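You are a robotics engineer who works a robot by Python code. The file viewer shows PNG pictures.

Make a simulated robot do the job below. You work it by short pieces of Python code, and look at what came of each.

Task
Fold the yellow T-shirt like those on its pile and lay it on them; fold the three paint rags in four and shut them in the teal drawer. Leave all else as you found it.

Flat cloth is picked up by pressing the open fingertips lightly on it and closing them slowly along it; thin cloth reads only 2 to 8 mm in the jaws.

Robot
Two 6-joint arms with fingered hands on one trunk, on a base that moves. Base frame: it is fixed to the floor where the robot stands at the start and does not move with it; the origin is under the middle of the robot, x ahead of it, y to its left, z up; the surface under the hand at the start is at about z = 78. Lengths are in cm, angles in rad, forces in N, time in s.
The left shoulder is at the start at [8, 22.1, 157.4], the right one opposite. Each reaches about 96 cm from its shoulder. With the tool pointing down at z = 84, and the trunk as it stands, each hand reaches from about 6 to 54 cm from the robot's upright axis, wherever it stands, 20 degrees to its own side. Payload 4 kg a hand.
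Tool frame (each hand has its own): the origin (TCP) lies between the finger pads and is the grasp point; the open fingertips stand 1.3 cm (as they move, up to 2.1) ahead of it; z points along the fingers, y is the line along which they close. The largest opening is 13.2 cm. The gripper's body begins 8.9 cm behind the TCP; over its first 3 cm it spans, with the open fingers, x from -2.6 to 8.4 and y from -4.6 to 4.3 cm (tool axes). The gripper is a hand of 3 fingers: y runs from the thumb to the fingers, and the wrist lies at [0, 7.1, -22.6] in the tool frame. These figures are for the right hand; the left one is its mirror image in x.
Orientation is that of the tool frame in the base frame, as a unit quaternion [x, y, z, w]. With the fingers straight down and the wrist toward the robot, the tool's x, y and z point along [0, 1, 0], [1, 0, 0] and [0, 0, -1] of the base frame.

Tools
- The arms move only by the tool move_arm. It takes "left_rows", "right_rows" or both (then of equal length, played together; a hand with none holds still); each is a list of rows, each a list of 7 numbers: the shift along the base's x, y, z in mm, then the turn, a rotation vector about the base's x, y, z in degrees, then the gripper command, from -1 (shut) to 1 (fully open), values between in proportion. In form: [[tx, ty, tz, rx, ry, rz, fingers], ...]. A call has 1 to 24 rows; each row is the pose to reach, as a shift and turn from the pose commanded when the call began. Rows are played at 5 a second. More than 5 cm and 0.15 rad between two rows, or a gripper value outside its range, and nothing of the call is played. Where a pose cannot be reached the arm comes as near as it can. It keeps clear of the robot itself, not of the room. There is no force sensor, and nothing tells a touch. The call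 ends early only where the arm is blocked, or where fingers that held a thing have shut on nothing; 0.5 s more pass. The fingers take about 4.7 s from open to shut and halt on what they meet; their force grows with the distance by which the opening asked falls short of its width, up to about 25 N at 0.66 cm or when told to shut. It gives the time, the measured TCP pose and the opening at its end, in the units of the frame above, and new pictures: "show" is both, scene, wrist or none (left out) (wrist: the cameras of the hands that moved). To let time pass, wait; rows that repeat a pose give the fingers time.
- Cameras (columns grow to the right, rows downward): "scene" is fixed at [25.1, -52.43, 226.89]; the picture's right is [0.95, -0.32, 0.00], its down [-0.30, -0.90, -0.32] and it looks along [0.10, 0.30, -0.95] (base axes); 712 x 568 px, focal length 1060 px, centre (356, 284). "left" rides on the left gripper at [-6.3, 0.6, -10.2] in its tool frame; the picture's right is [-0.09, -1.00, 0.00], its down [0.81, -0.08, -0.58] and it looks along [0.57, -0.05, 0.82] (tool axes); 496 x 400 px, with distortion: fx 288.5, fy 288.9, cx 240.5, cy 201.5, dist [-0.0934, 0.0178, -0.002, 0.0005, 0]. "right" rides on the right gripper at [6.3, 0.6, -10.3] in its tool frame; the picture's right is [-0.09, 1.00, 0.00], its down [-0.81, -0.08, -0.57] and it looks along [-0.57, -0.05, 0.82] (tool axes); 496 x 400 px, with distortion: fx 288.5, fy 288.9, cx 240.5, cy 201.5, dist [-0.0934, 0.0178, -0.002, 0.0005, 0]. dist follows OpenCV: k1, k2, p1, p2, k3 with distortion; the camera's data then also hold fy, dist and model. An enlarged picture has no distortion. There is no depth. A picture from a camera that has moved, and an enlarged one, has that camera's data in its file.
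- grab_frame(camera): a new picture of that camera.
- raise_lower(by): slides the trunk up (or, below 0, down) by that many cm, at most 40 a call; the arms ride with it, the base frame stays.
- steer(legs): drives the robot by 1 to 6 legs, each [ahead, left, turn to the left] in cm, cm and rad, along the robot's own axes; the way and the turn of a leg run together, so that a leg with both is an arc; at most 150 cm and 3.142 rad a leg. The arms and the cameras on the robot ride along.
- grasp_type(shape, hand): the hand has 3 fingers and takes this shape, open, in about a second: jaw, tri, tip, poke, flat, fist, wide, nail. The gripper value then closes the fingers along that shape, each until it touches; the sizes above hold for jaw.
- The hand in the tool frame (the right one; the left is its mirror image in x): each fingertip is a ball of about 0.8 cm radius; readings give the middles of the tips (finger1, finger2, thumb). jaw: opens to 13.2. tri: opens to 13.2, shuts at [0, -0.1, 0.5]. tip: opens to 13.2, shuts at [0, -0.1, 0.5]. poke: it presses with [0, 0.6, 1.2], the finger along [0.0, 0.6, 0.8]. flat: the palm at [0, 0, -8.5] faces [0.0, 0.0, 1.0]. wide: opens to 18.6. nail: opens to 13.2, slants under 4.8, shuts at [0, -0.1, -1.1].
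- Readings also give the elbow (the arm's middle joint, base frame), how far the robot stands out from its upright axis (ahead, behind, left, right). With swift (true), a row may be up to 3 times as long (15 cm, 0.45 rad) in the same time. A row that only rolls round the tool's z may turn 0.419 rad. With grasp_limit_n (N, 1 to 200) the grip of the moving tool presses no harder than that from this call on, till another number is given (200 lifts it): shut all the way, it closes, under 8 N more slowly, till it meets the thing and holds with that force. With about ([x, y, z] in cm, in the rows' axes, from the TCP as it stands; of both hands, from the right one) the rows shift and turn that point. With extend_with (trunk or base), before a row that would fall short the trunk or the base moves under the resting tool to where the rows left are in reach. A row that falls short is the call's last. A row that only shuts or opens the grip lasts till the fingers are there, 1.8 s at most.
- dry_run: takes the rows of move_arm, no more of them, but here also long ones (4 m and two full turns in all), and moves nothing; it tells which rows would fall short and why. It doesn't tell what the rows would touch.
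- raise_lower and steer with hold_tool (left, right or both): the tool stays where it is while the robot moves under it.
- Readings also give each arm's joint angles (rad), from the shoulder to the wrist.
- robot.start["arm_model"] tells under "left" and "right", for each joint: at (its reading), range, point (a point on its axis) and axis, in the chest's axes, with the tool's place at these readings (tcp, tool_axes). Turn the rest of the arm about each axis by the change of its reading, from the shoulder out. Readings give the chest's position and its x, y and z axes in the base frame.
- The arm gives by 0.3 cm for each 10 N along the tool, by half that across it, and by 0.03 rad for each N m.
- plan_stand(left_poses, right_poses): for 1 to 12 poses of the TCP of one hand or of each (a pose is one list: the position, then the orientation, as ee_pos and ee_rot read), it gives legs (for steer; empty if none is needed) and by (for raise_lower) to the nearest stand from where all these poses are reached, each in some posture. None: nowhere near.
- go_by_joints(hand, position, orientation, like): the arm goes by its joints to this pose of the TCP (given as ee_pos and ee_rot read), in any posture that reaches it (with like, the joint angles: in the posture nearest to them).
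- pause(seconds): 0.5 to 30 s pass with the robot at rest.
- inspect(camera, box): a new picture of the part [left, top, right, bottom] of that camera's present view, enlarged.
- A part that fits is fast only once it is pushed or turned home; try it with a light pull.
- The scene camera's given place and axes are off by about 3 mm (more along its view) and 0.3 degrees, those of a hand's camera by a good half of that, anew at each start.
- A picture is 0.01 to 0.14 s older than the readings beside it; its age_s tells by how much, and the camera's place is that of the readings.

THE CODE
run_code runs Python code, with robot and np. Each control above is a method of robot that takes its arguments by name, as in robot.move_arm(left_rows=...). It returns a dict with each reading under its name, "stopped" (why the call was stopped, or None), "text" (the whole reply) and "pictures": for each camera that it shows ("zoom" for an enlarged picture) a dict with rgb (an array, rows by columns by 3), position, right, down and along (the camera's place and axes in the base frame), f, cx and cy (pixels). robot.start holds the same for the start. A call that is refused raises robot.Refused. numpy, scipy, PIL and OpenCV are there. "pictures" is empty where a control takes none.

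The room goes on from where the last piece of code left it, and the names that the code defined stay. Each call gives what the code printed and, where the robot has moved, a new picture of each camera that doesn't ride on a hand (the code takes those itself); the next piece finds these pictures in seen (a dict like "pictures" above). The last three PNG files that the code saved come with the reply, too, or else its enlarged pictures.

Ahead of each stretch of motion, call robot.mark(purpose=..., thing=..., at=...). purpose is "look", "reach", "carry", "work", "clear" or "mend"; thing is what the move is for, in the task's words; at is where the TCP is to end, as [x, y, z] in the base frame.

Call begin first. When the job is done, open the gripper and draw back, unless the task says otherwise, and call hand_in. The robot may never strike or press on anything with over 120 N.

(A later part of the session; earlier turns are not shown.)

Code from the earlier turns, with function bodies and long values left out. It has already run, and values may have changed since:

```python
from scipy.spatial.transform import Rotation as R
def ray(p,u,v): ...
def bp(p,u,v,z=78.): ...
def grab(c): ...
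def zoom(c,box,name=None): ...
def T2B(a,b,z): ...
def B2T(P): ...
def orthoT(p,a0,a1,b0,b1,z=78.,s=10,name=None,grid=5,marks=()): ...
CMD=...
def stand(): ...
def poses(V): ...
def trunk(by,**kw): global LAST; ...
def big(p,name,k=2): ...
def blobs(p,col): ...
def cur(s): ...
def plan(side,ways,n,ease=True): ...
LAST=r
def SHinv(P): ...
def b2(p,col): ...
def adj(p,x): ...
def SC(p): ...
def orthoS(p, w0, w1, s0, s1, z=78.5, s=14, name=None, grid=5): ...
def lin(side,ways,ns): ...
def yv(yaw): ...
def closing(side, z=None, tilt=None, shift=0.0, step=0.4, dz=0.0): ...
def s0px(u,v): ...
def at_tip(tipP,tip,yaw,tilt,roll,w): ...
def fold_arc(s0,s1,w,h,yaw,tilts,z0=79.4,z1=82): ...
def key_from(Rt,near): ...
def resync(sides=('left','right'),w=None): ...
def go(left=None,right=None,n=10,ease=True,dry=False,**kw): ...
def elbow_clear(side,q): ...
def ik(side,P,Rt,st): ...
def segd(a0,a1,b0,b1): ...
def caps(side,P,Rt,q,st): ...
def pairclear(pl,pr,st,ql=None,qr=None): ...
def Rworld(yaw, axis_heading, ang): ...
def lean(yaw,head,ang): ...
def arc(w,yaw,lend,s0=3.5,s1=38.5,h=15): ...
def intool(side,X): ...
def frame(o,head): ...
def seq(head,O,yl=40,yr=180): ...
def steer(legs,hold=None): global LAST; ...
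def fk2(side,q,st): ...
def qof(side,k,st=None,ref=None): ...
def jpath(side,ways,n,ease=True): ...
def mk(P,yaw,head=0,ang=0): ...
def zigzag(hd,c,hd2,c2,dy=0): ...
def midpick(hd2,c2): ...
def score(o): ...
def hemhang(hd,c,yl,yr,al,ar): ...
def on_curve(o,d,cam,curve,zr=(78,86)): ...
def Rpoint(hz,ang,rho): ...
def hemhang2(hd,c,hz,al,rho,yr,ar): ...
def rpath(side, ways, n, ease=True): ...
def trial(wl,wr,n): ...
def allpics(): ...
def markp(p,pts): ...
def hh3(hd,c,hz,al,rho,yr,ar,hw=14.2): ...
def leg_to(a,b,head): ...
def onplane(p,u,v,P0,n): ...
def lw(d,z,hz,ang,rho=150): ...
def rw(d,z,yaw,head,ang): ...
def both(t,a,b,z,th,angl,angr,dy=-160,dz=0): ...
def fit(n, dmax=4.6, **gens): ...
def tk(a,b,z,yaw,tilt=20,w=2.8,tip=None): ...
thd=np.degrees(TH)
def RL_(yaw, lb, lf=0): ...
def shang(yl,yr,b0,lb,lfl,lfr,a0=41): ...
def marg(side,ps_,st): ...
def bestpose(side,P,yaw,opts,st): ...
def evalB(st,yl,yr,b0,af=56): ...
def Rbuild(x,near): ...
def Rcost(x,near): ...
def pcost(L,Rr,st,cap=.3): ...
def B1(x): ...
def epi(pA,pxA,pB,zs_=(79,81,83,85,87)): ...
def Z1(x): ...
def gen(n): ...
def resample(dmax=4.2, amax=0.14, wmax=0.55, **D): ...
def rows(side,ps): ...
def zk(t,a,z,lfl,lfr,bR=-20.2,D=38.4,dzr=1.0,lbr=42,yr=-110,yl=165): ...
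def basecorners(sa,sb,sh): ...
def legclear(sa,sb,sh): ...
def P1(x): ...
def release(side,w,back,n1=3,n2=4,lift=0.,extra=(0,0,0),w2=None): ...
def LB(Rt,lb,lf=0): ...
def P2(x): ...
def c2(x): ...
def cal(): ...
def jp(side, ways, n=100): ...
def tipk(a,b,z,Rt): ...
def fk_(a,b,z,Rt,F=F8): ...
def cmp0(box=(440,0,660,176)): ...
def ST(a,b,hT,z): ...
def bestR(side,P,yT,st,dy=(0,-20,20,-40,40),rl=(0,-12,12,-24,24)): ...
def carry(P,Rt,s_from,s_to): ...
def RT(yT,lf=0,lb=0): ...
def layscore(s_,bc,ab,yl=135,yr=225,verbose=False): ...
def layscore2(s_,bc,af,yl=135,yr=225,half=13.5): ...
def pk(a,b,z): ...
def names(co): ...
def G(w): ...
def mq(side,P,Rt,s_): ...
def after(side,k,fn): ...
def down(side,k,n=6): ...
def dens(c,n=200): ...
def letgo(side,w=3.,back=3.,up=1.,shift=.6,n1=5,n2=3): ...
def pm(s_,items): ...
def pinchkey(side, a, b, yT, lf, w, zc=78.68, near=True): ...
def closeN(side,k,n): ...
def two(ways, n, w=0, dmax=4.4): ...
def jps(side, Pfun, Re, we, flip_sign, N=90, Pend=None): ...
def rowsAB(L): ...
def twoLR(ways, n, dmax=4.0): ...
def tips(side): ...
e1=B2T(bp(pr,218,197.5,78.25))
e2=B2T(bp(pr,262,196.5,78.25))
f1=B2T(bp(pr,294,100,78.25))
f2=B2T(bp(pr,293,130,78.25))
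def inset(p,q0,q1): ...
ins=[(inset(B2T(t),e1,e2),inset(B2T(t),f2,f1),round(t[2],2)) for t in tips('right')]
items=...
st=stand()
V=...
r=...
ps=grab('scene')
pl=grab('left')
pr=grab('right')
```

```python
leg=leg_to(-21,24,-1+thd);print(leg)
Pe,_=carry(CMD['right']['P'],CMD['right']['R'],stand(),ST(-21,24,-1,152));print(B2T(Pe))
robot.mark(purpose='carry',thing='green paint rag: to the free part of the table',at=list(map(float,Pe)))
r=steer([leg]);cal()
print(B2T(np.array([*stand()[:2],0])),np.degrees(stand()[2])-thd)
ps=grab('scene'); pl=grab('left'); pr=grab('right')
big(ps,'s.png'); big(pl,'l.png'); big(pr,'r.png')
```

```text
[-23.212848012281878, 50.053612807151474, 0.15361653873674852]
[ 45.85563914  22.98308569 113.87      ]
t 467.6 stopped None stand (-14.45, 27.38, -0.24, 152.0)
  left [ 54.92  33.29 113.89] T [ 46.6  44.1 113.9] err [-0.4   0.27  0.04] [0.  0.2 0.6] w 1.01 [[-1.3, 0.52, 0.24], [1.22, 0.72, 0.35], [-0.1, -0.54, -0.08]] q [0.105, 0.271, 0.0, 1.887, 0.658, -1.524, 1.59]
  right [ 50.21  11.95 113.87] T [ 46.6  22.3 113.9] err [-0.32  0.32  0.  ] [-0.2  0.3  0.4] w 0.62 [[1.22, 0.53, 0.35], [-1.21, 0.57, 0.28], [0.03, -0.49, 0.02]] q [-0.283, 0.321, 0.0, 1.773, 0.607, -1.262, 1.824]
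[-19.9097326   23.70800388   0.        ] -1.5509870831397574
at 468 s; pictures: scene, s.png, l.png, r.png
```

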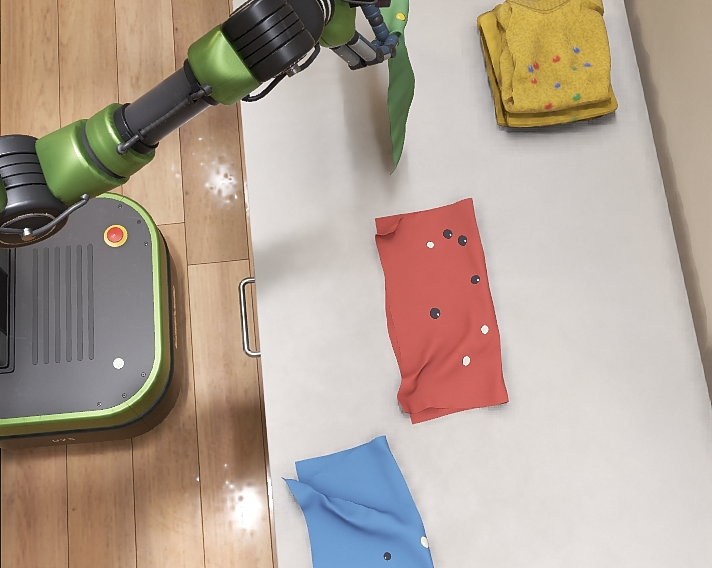

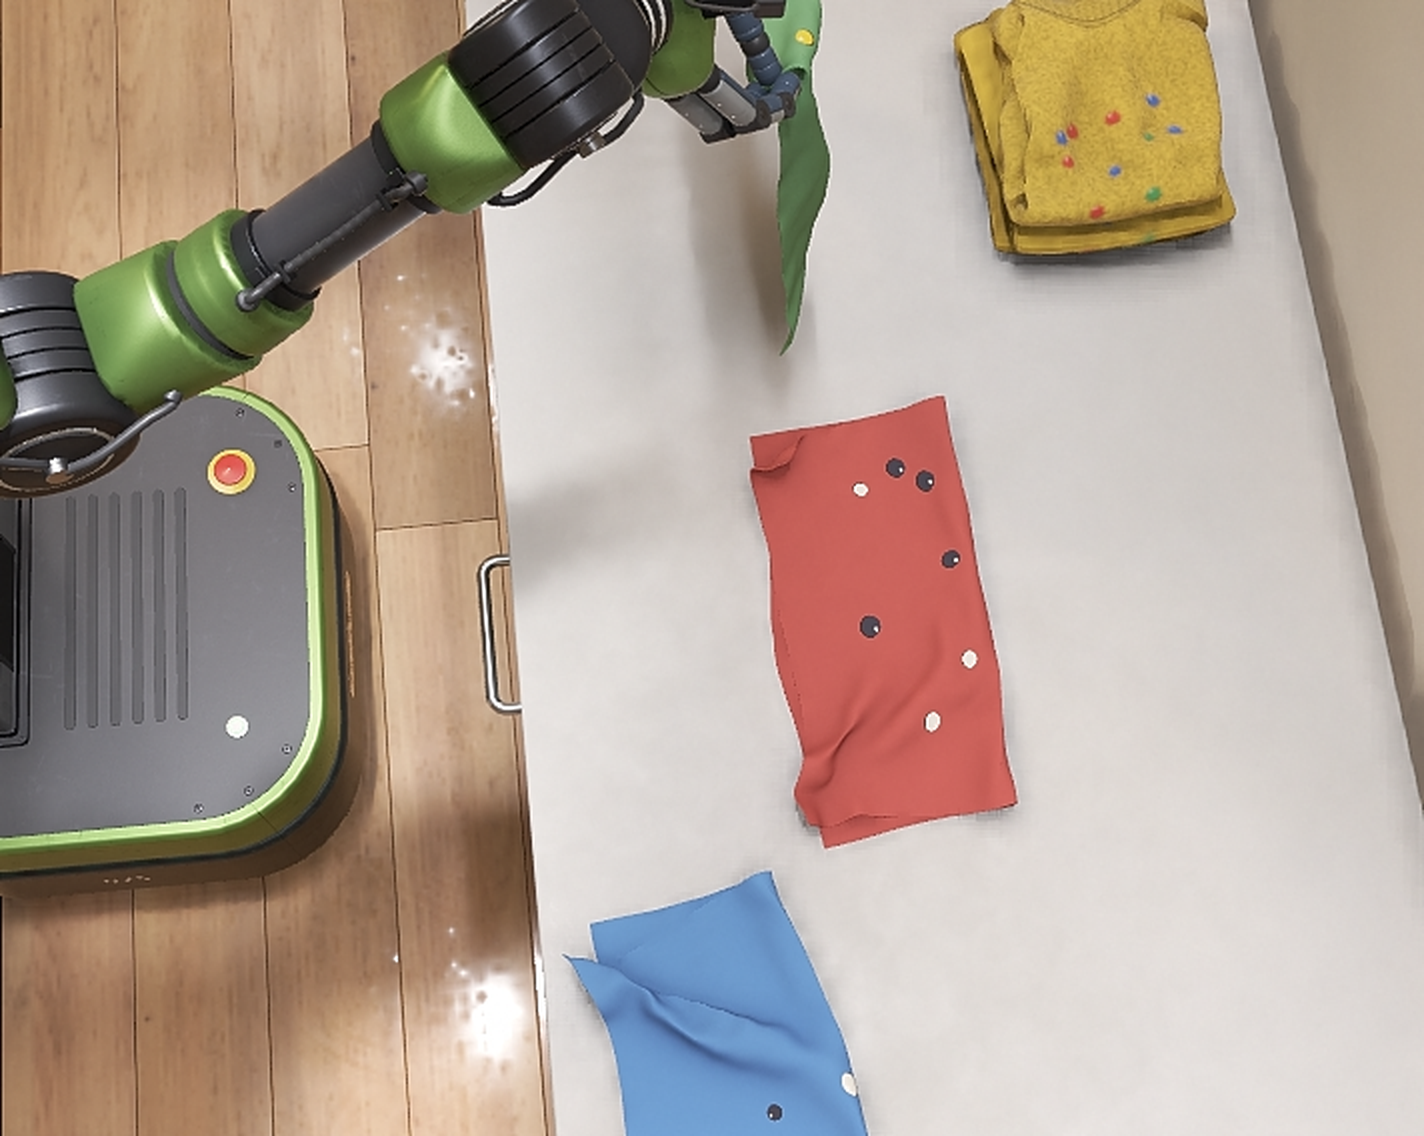

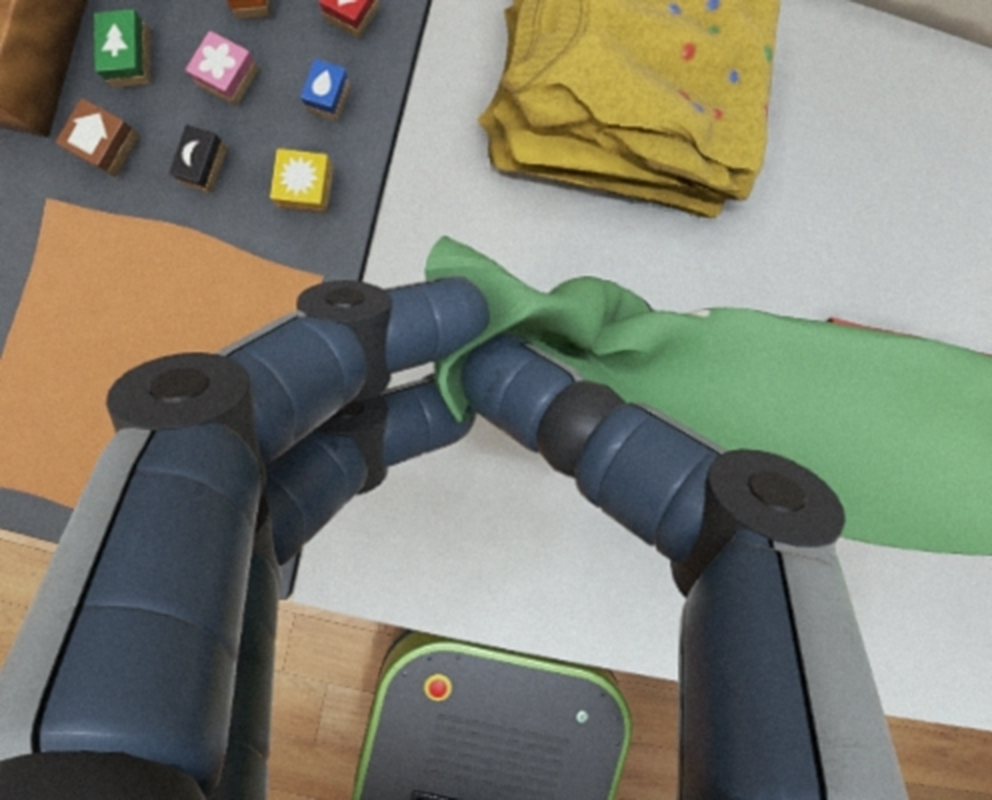

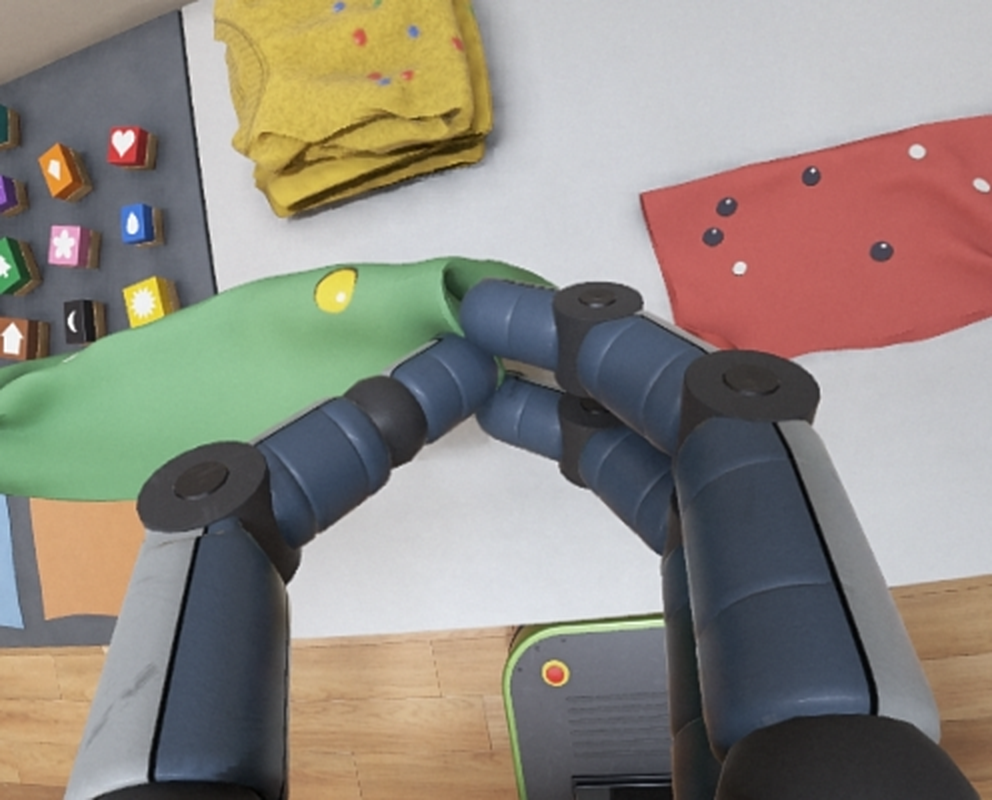

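```python
st=stand()
for z in(112,106,100):
    print(z,[(lf,mq('left',T2B(21.5,44.3,z),RT(98,lf),st)[0],mq('right',T2B(21.5,21.7,z),RT(-98,lf),st)[0]) for lf in(-10,0,10,20)])
W1=[(.2,36,33.1,113.3,11.1,18,98),(.4,24.5,33,111,11.2,2,98),(.5,21.3,33,106,11.2,0,98),(.6,21.2,33,99.5,11.2,4,98)]
V=two(W1,14,dmax=3.6);go(V['left'],V['right'],dry=True);print(len(V['left']),pairclear(poses(V['left']),poses(V['right']),st))
```

```text
112 [(-10, -0.22, 0.07), (0, -0.13, 0.17), (10, -0.0, 0.27), (20, 0.1, 0.2)]
106 [(-10, -0.1, 0.21), (0, 0.01, 0.32), (10, 0.14, 0.38), (20, 0.19, 0.32)]
100 [(-10, 0.02, 0.34), (0, 0.14, 0.47), (10, 0.28, 0.47), (20, 0.12, 0.44)]
left margin,jump (-0.06, 0.1) step [3.19, 0.076]
right margin,jump (0.22, 0.11) step [3.19, 0.076]
left hand would fall short: row 9, 10 (row 9: joint 5 at its end (1 is at the shoulder); short by 2.6 cm and 0.07 rad; another posture of the arm reaches the last pose; with extend_with the robot looks for a place from which the rows are in reach)
left fingertips at the last pose, as now bent (base frame): [[31.2, 39.4, 99.3], [28.8, 39.7, 99.1], [29.9, 38.3, 99.6]]
right fingertips at the last pose, as now bent (base frame): [[26.2, 16.1, 99.4], [23.9, 16.8, 99.2], [25.4, 17.5, 99.6]]
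NOT OK
14 ((10.6, 0, 'f2', 'f2'), -0.06, 0.22)
at 470 s; pictures: scene
```

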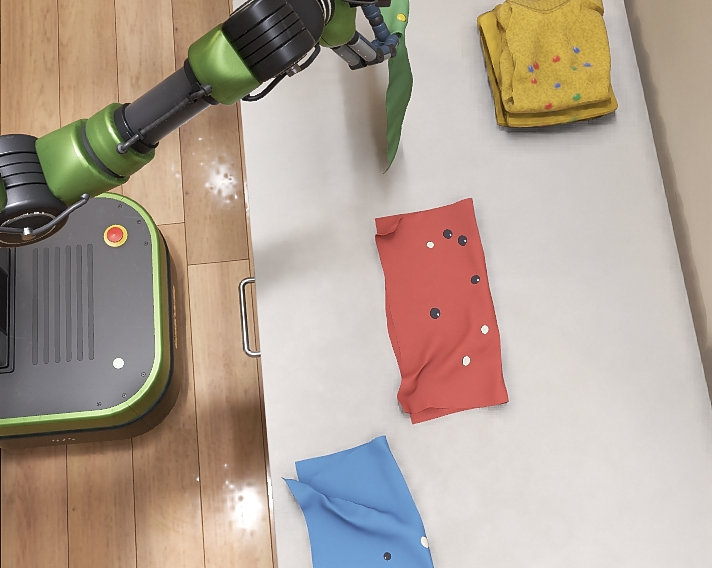

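```python
for a,z in((24.5,111),(21.5,106),(21.3,100),(30,94)):
  for s,b,sg in(('left',44.2,1),('right',21.8,-1)):
    o=[(mq(s,T2B(a,b,z),RT(sg*y,lf,sg*lb),st)[0],y,lf,lb) for y in(90,100,110) for lf in(5,10,15,20,25) for lb in(0,8,15)]
    print(a,z,s,sorted(o)[::-1][:5],[x for x in o if x[1]==100 and x[3]==0])
```

```text
24.5 111 left [(0.2, 110, 15, 0), (0.19, 100, 20, 0), (0.17, 110, 20, 0), (0.17, 110, 15, 15), (0.17, 110, 15, 8)] [(-0.01, 100, 5, 0), (0.06, 100, 10, 0), (0.13, 100, 15, 0), (0.19, 100, 20, 0), (0.16, 100, 25, 0)]
24.5 111 right [(0.37, 110, 15, 15), (0.35, 110, 10, 8), (0.35, 110, 5, 0), (0.35, 100, 20, 15), (0.35, 100, 15, 8)] [(0.27, 100, 5, 0), (0.34, 100, 10, 0), (0.32, 100, 15, 0), (0.29, 100, 20, 0), (0.26, 100, 25, 0)]
21.5 106 left [(0.26, 110, 10, 0), (0.24, 100, 15, 0), (0.23, 110, 10, 8), (0.22, 110, 10, 15), (0.22, 110, 5, 15)] [(0.09, 100, 5, 0), (0.17, 100, 10, 0), (0.24, 100, 15, 0), (0.18, 100, 20, 0), (0.09, 100, 25, 0)]
21.5 106 right [(0.42, 110, 10, 15), (0.42, 110, 5, 8), (0.41, 100, 5, 0), (0.4, 100, 15, 15), (0.4, 100, 10, 8)] [(0.41, 100, 5, 0), (0.38, 100, 10, 0), (0.34, 100, 15, 0), (0.32, 100, 20, 0), (0.3, 100, 25, 0)]
21.3 100 left [(0.32, 110, 5, 15), (0.31, 110, 5, 8), (0.3, 110, 5, 0), (0.3, 100, 10, 15), (0.29, 100, 5, 15)] [(0.23, 100, 5, 0), (0.27, 100, 10, 0), (0.18, 100, 15, 0), (0.11, 100, 20, 0), (0.04, 100, 25, 0)]
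21.3 100 right [(0.53, 110, 5, 15), (0.52, 100, 10, 15), (0.51, 110, 10, 15), (0.51, 110, 5, 8), (0.51, 100, 5, 8)] [(0.5, 100, 5, 0), (0.47, 100, 10, 0), (0.45, 100, 15, 0), (0.45, 100, 20, 0), (0.44, 100, 25, 0)]
30 94 left [(0.56, 110, 5, 15), (0.55, 110, 10, 0), (0.54, 110, 5, 8), (0.53, 110, 10, 15), (0.53, 110, 10, 8)] [(0.39, 100, 5, 0), (0.46, 100, 10, 0), (0.52, 100, 15, 0), (0.44, 100, 20, 0), (0.36, 100, 25, 0)]
30 94 right [(0.71, 110, 5, 8), (0.7, 100, 10, 15), (0.69, 110, 5, 0), (0.69, 100, 5, 0), (0.68, 110, 5, 15)] [(0.69, 100, 5, 0), (0.66, 100, 10, 0), (0.6, 100, 15, 0), (0.55, 100, 20, 0), (0.51, 100, 25, 0)]
at 470 s; pictures: none, as the robot has not moved
```

```python
W1=[(.2,36,33.1,113.3,11.1,28,98),(.4,24.5,33,111,11.2,19,100),(.5,21.3,33,106,11.2,13,100),(.6,21.2,33,99.5,11.2,8,100)]
V=two(W1,14,dmax=3.6)
robot.mark(purpose='work',thing='green paint rag: draw it flat over the table edge',at=list(map(float,T2B(49,21.8,92.7))))
r=go(V['left'],V['right'])
ps=grab('scene'); pl=grab('left'); pr=grab('right')
big(pl,'l.png'); big(pr,'r.png')
```

```text
left margin,jump (0.19, 0.08) step [3.19, 0.052]
right margin,jump (0.29, 0.08) step [3.19, 0.052]
t 473.3 stopped None stand (-14.47, 27.39, -0.24, 152.0)
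  left [29.89 38.91 99.6 ] T [21.  44.3 99.6] err [-0.17  0.19  0.1 ] [0.4 0.4 0.6] w 1.01 [[-1.3, 0.52, 0.24], [1.22, 0.72, 0.35], [-0.1, -0.54, -0.08]] q [0.211, -0.229, 0.0, 2.122, 0.726, -1.717, 1.695]
  right [25.16 17.02 99.58] T [21.  22.  99.6] err [-0.17  0.19  0.08] [0.1 0.3 0.5] w 0.62 [[1.22, 0.53, 0.35], [-1.21, 0.57, 0.28], [0.03, -0.49, 0.02]] q [-0.45, -0.136, 0.0, 2.037, 0.524, -1.381, 2.155]
at 474 s; pictures: scene, l.png, r.png
```

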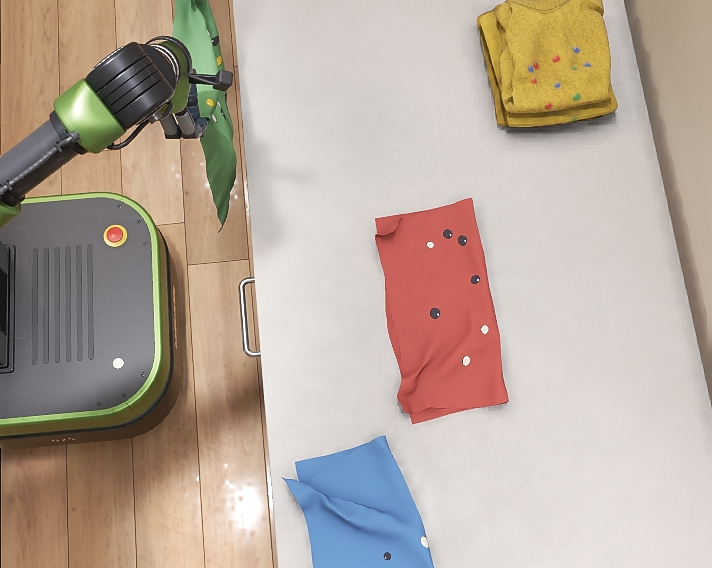

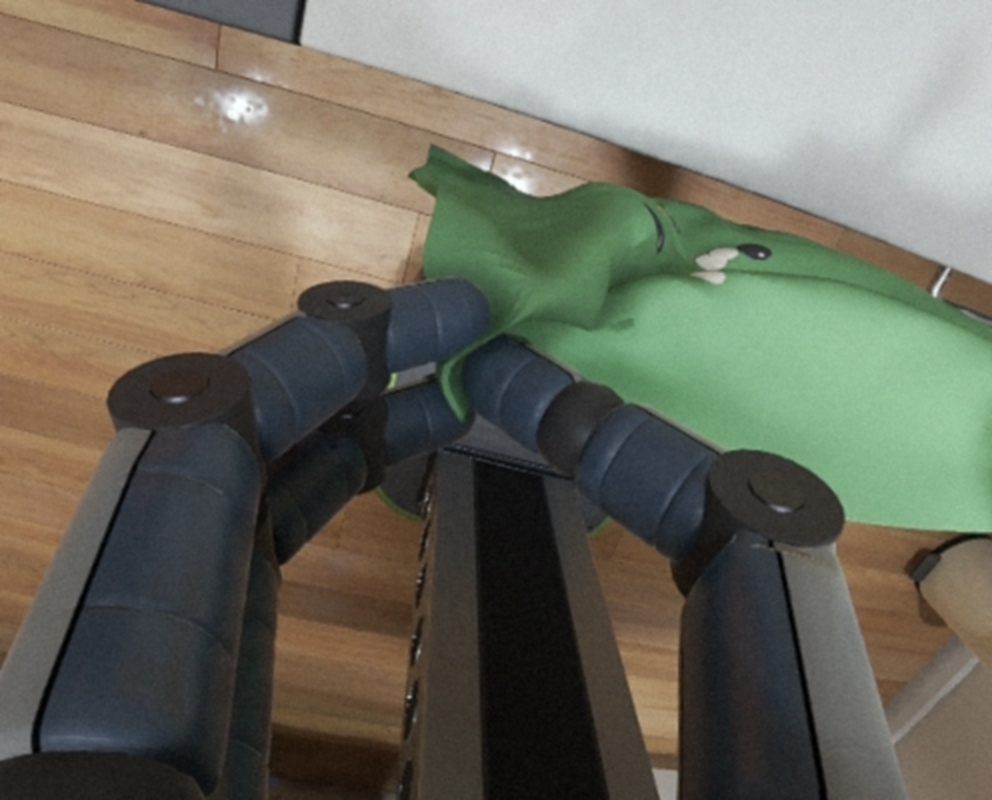

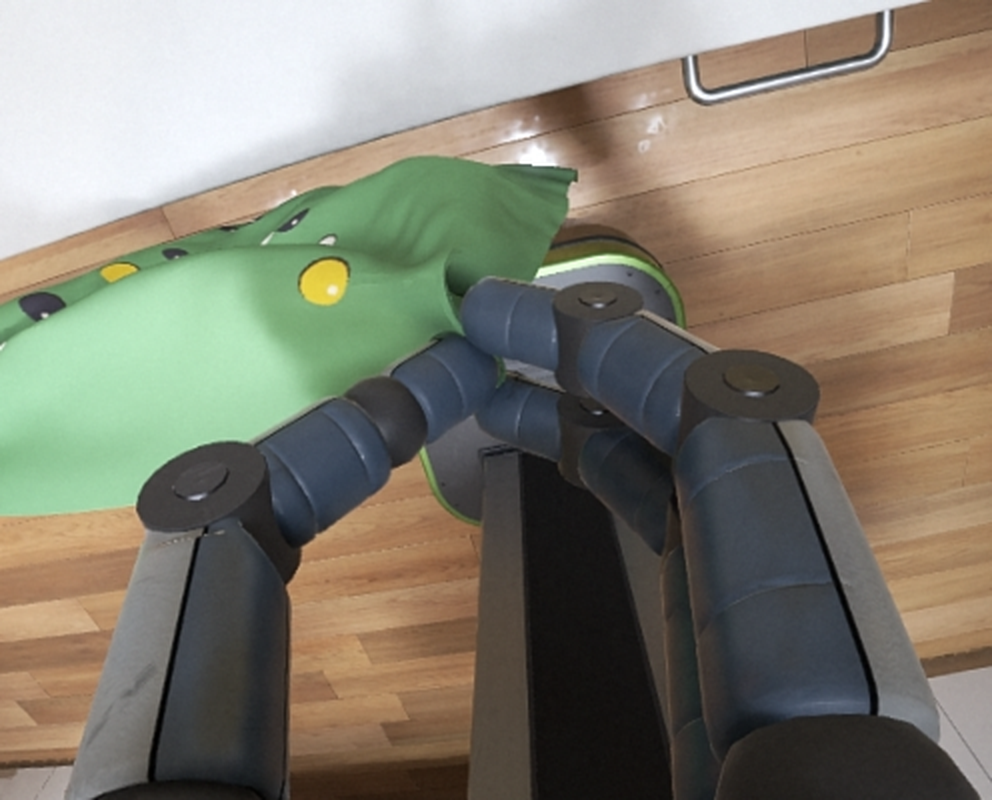

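```python
hR=zoom('right',(325,0,465,70),'z1.png');hS=zoom('scene',(200,265,310,370),'z2.png');prH=pr
W2=[(.22,26,33,95,11.3,11,100),(.6,37,33,93,11.3,21,99),(1,49.3,33,92.6,11.3,32,98)]
V=two(W2,14,dmax=3.0)
r=go(V['left'],V['right'])
ps=grab('scene'); pl=grab('left'); pr=grab('right')
orthoT(SC(ps),20,65,10,55,z=78.3,s=18,name='o1.png')
```

```text
left margin,jump (0.3, 0.09) step [2.59, 0.04]
right margin,jump (0.48, 0.09) step [2.59, 0.04]
t 477.8 stopped None stand (-14.47, 27.39, -0.24, 152.0)
  left [57.45 33.07 92.63] T [49.2 44.5 92.6] err [-0.1   0.19  0.03] [-0.2  0.3  0.9] w 1.01 [[-1.3, 0.52, 0.24], [1.22, 0.72, 0.35], [-0.1, -0.54, -0.08]] q [0.138, 0.283, 0.0, 1.236, 0.867, -1.11, 1.164]
  right [52.66 10.98 92.64] T [49.2 21.9 92.6] err [-0.11  0.19  0.04] [-0.4  0.4  0.3] w 0.59 [[1.22, 0.53, 0.35], [-1.21, 0.57, 0.28], [0.03, -0.49, 0.02]] q [-0.288, 0.365, 0.0, 1.119, 0.724, -0.826, 1.442]
at 478 s; pictures: scene, z1.png, z2.png, o1.png
```

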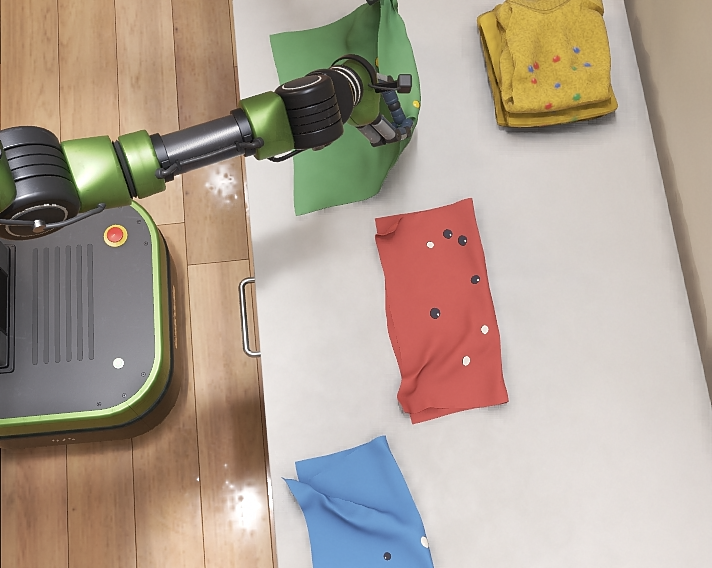

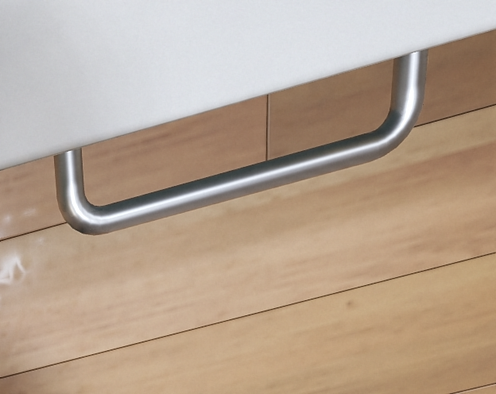

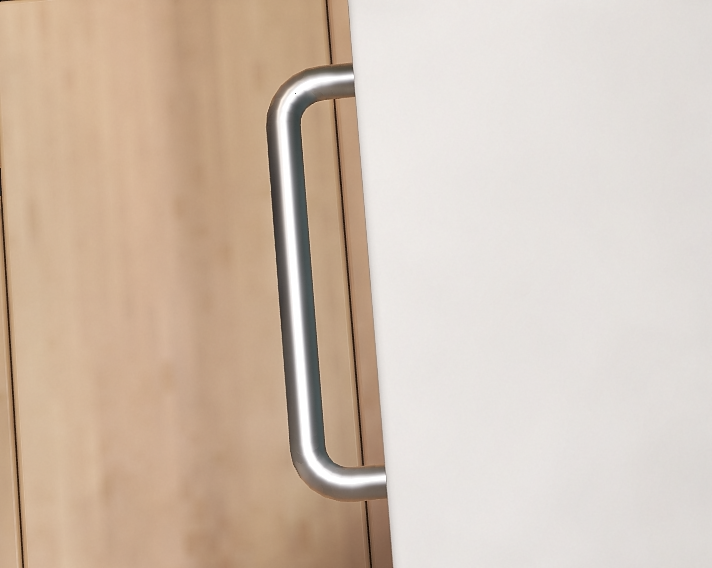

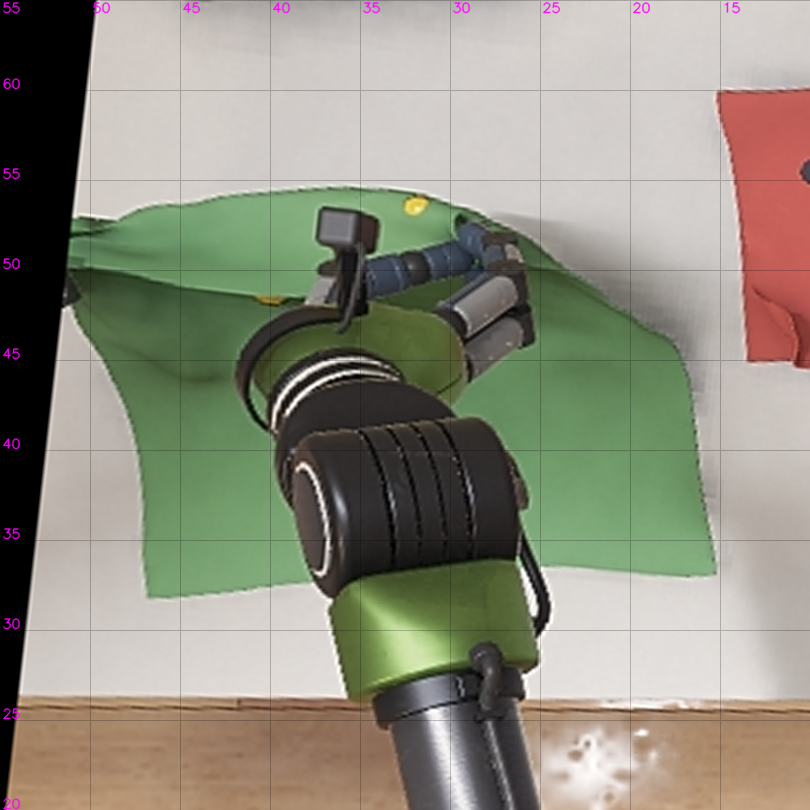

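```python
def twoX(ways,n,dmax=3.5):
    # ways: (t,(aL,bL,zL,lfL,yawL),(aR,bR,zR,lfR,yawR))
    f=lambda j:[(q[0],T2B(*q[j][:3]),RT(q[j][4],q[j][3]),0) for q in ways]
    return fit(n,dmax=dmax,left=lambda n:rpath('left',f(1),n),right=lambda n:rpath('right',f(2),n))
V=twoX([(.33,(43.7,43.5,91.8,27,98),(44.2,21,91.8,27,-96)),(.68,(38.3,42.6,88,22,97),(39.5,20.1,88,20,-94)),(1,(34.5,42.1,83.8,18,97),(36,19.6,83.8,13,-92))],10,dmax=2.6)
robot.mark(purpose='work',thing='green paint rag: first fold',at=list(map(float,T2B(34.3,19.5,80.2))))
r=go(V['left'],V['right'])
ps=grab('scene'); pl=grab('left'); pr=grab('right')
orthoT(SC(ps),20,65,10,55,z=78.3,s=18,name='o1.png');big(pl,'l.png'); big(pr,'r.png')
```

```text
left margin,jump (0.73, 0.06) step [2.51, 0.033]
right margin,jump (0.82, 0.06) step [2.33, 0.05]
t 480.5 stopped None stand (-14.47, 27.39, -0.24, 152.0)
  left [42.48 34.04 83.87] T [34.3 42.2 83.9] err [-0.14  0.18  0.07] [0.3 0.1 0.6] w 1.01 [[-1.3, 0.52, 0.24], [1.22, 0.72, 0.35], [-0.1, -0.54, -0.08]] q [0.11, 0.033, 0.0, 1.37, 0.787, -1.189, 1.274]
  right [39.17 11.77 83.88] T [35.8 19.8 83.9] err [-0.16  0.22  0.08] [-0.   0.4  0.6] w 0.59 [[1.22, 0.53, 0.35], [-1.21, 0.57, 0.28], [0.0, -0.37, -0.03]] q [-0.274, 0.215, 0.0, 1.166, 0.716, -1.077, 1.513]
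at 481 s; pictures: scene, o1.png, l.png, r.png
```

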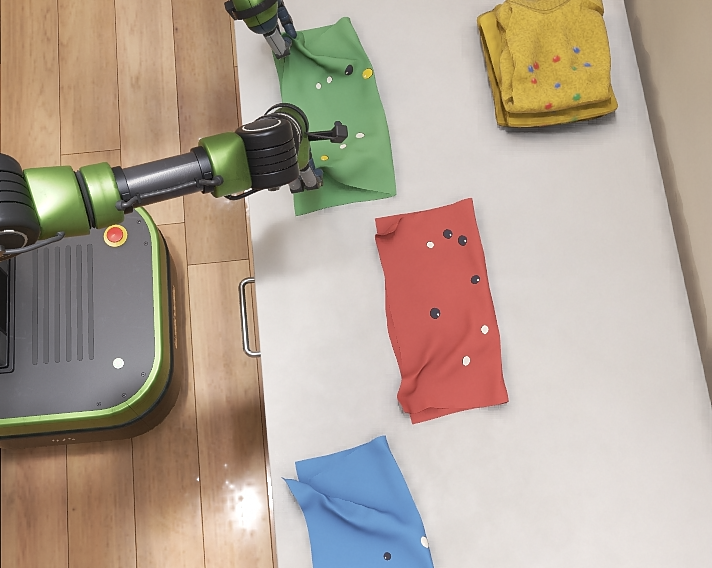

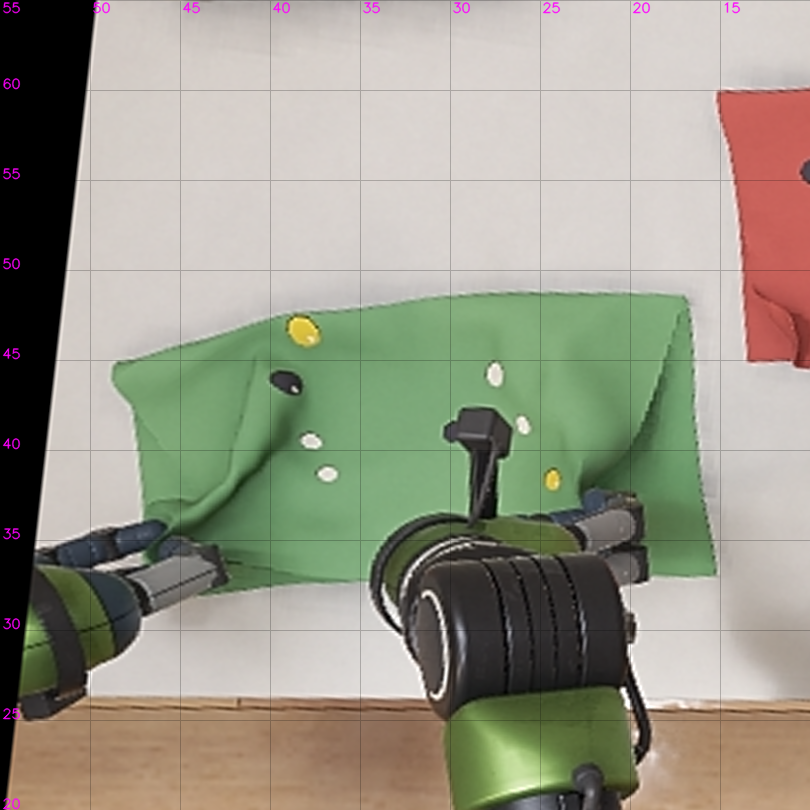

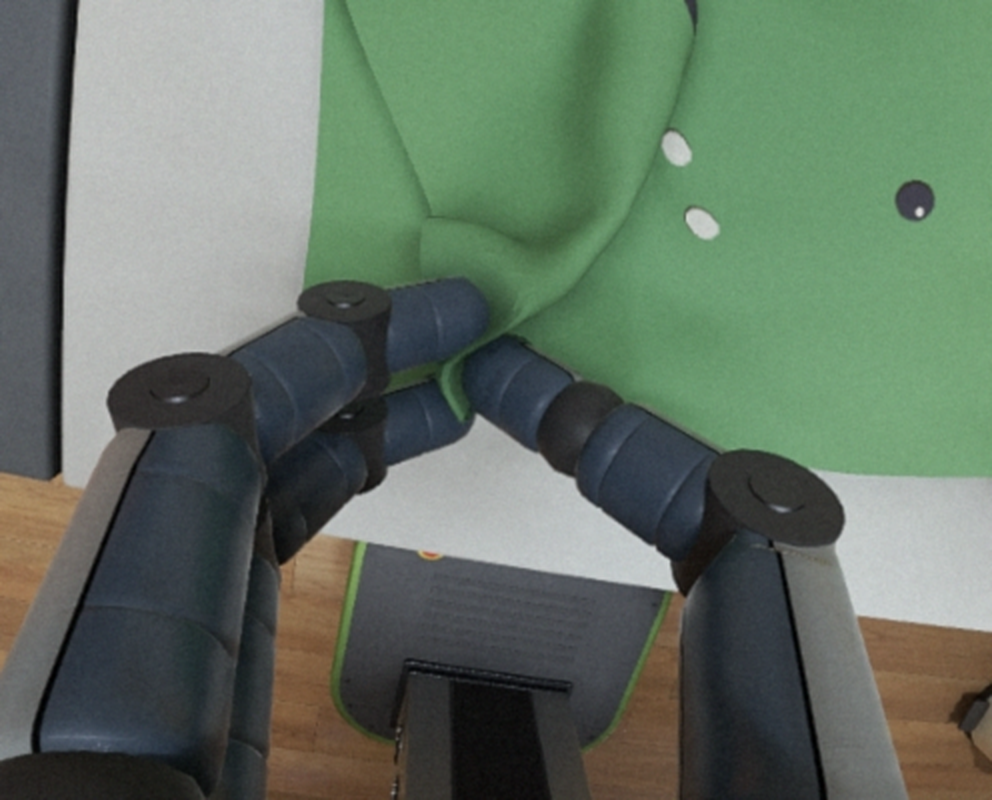

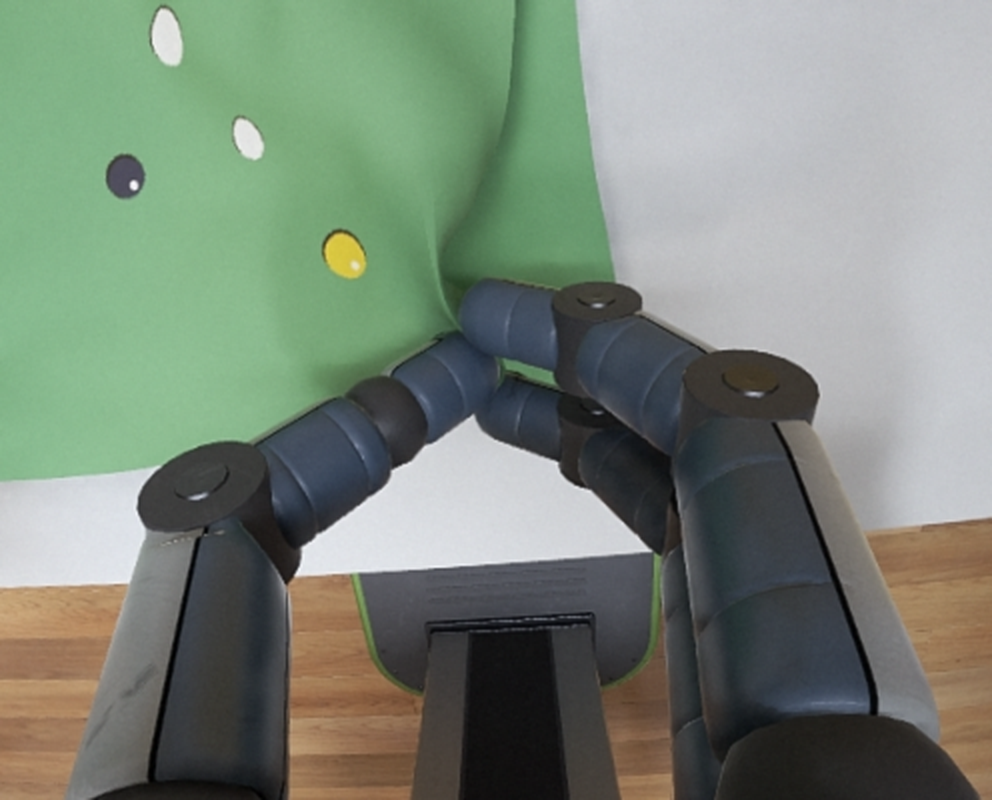

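```python
V=twoX([(1,(34.0,42.3,80.3,14,97),(34.9,19.4,79.9,6,-90))],4,dmax=2.0)
r=go(V['left'],V['right'])
robot.mark(purpose='clear',thing='green paint rag',at=list(map(float,T2B(34,19,85))))
r=go(letgo('left',w=3.2,back=3.5,up=1.5,shift=.6),letgo('right',w=3.2,back=3.5,up=1.5,shift=.6))
ps=grab('scene'); pl=grab('left'); pr=grab('right')
orthoT(SC(ps),20,65,10,55,z=78.3,s=18,name='o1.png');big(pl,'l.png'); big(pr,'r.png')
```

```text
left margin,jump (0.74, 0.06) step [1.18, 0.023]
right margin,jump (0.6, 0.09) step [1.35, 0.042]
t 481.9 stopped None stand (-14.47, 27.39, -0.24, 152.0)
  left [42.05 34.4  80.34] T [33.8 42.5 80.3] err [-0.12  0.24  0.04] [0.1 0.3 0.6] w 1.01 [[-1.3, 0.52, 0.24], [1.22, 0.72, 0.35], [-0.1, -0.54, -0.08]] q [0.117, 0.094, 0.0, 1.204, 0.796, -1.168, 1.243]
  right [38.06 11.75 80.01] T [34.7 19.5 80. ] err [-0.15  0.16  0.11] [-0.2  0.3  0.3] w 0.59 [[1.22, 0.53, 0.35], [-1.21, 0.57, 0.28], [0.0, -0.37, -0.03]] q [-0.262, 0.314, 0.0, 0.918, 0.752, -1.086, 1.454]
left margin,jump (0.71, 0.08) step [1.66, 0.0]
right margin,jump (0.6, 0.1) step [1.66, 0.0]
t 484.1 stopped None stand (-14.47, 27.39, -0.24, 152.0)
  left [41.29 35.11 85.26] T [32.9 43.  85.3] err [-0.11  0.17  0.06] [0.1 0.3 0.6] w 3.17 [[-1.19, 2.42, 0.49], [1.2, 2.42, 0.49], [0.04, -2.47, 0.38]] q [0.133, 0.028, 0.0, 1.435, 0.756, -1.295, 1.351]
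  right [37.56 11.31 84.9 ] T [34.3 19.  84.9] err [-0.17  0.23  0.02] [-0.2  0.3  0.3] w 3.12 [[1.25, 2.48, 0.5], [-1.21, 2.32, 0.47], [-0.02, -2.45, 0.35]] q [-0.251, 0.237, 0.0, 1.182, 0.698, -1.23, 1.58]
at 484 s; pictures: scene, o1.png, l.png, r.png
```

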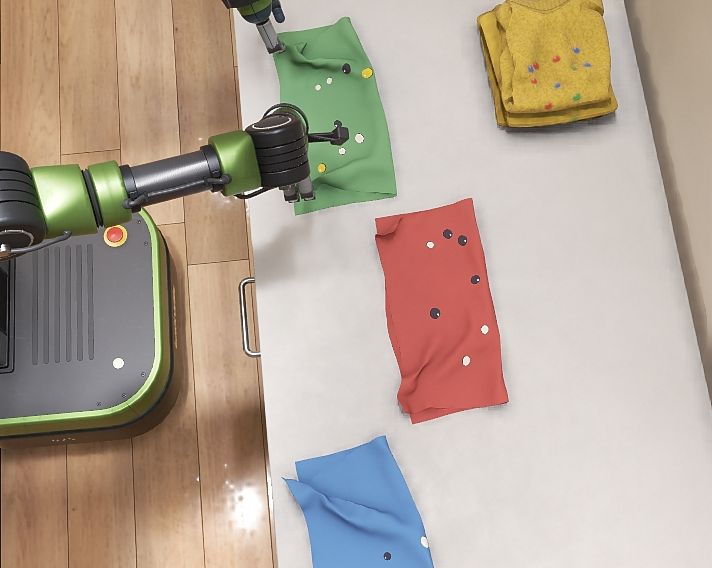

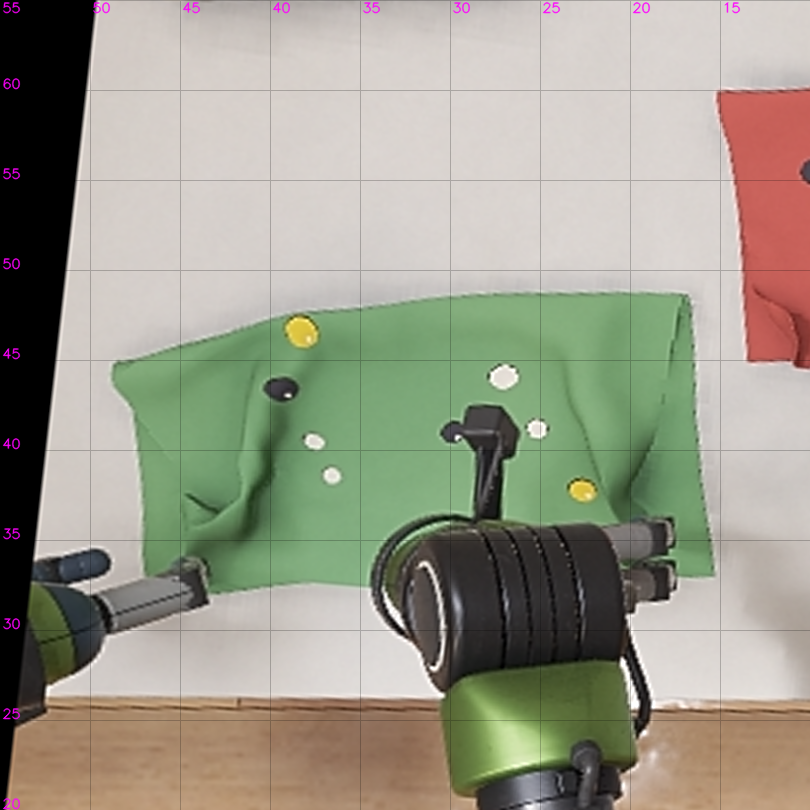

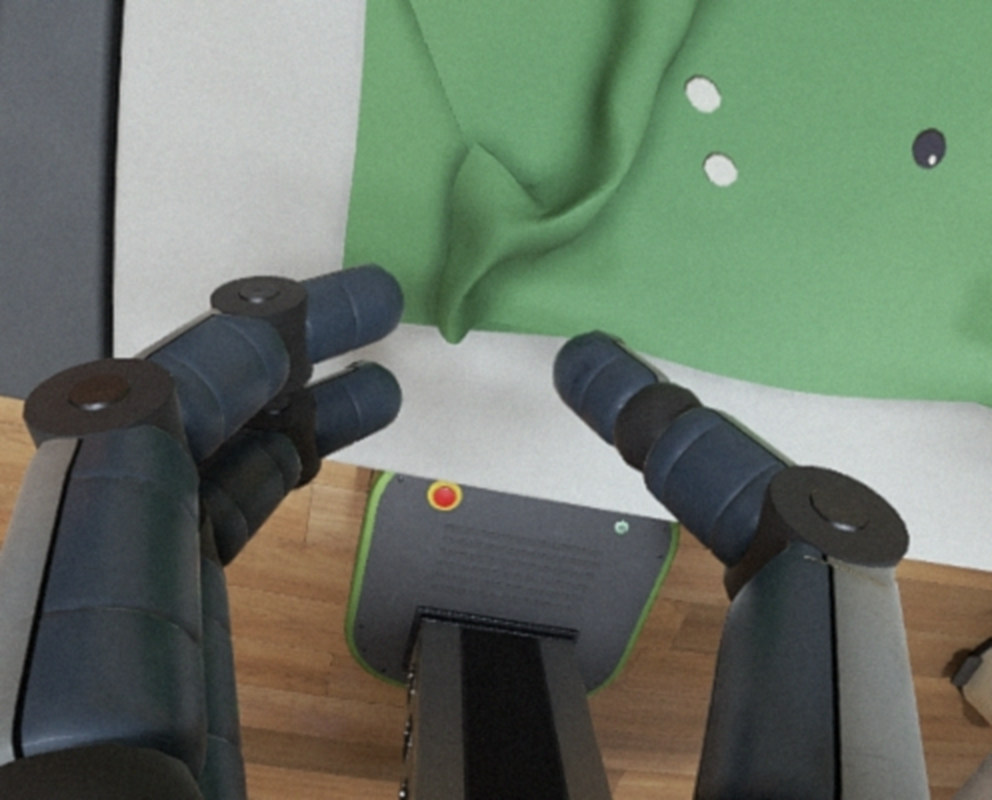

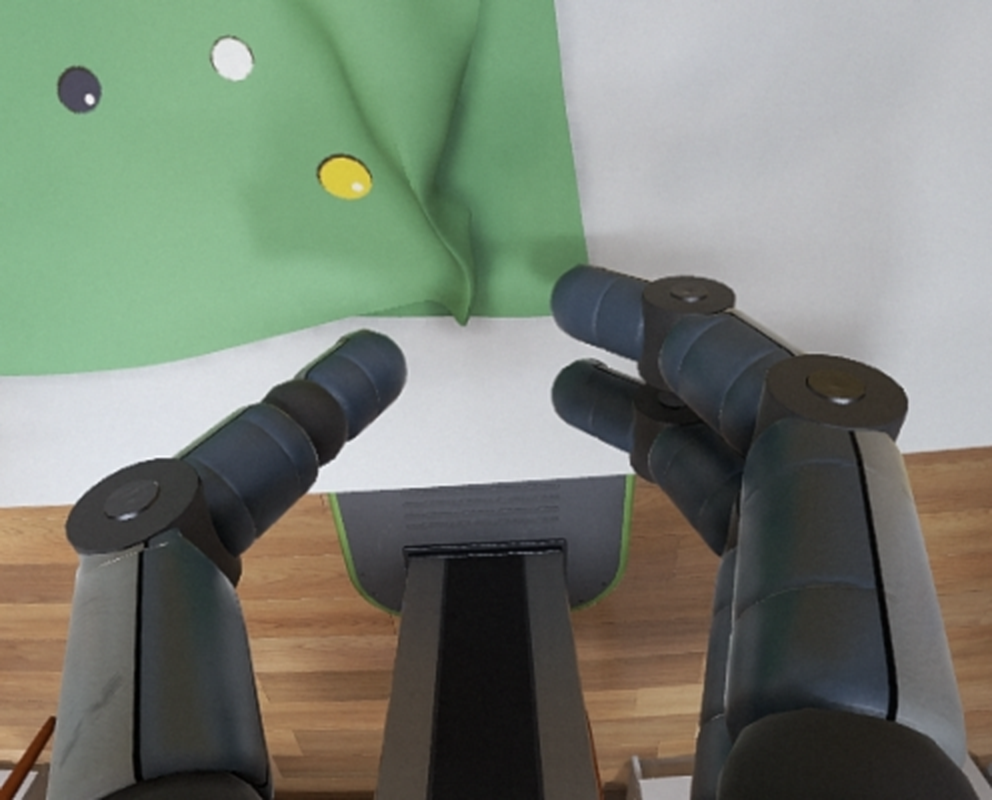

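```python
hSc=SC(hS);print(hR['rgb'].shape,hS['rgb'].shape)
def plane(p,q0,q1):
    o,d0=ray(p,*q0);_,d1=ray(p,*q1);n=np.cross(d0,d1);return o,n/np.linalg.norm(n)
def hit(p,q,pl_):
    o,d=ray(p,*q);return o+d*((pl_[0]-o)@pl_[1])/(d@pl_[1])
for nm,(r0,r1),sp in(('left post',((68.5,155),(70.5,190)),(345,80)),('right post',((410,58),(406,100)),(378,482))):
    X=hit(hSc,sp,plane(hR,r0,r1));print(nm,B2T(X).round(2))
for z in(68,69,70,71):
    print(z,'scene bar',B2T(bp(hSc,285,135,z)).round(2),B2T(bp(hSc,307,440,z)).round(2),'right bar',B2T(bp(hR,115,217,z)).round(2),B2T(bp(hR,365,150,z)).round(2))
print('dia',np.linalg.norm(bp(hSc,277,280,69.5)-bp(hSc,313,278,69.5)),'edge',B2T(bp(hSc,353,60,78)),B2T(bp(hSc,389,500,78)),B2T(bp(hR,100,142,78)),B2T(bp(hR,400,55,78)))
```

```text
(394, 496, 3) (568, 712, 3)
left post [25.32  8.51 70.19]
right post [25.28 -3.51 70.12]
68 scene bar [23.3   7.77 68.  ] [23.22 -1.47 68.  ] right bar [23.03  6.23 68.  ] [22.91 -3.33 68.  ]
69 scene bar [23.38  7.44 69.  ] [23.3  -1.75 69.  ] right bar [23.09  6.56 69.  ] [22.98 -2.77 69.  ]
70 scene bar [23.46  7.1  70.  ] [23.38 -2.03 70.  ] right bar [23.15  6.89 70.  ] [23.04 -2.22 70.  ]
71 scene bar [23.54  6.76 71.  ] [23.45 -2.31 71.  ] right bar [23.22  7.22 71.  ] [23.11 -1.66 71.  ]
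dia 1.0311924429144121 edge [26.0993756   6.34108292 78.        ] [26.0496757  -6.17736305 78.        ] [25.7840653   9.83572846 78.        ] [25.75540602  1.3966043  78.        ]
at 484 s; pictures: none, as the robot has not moved
```

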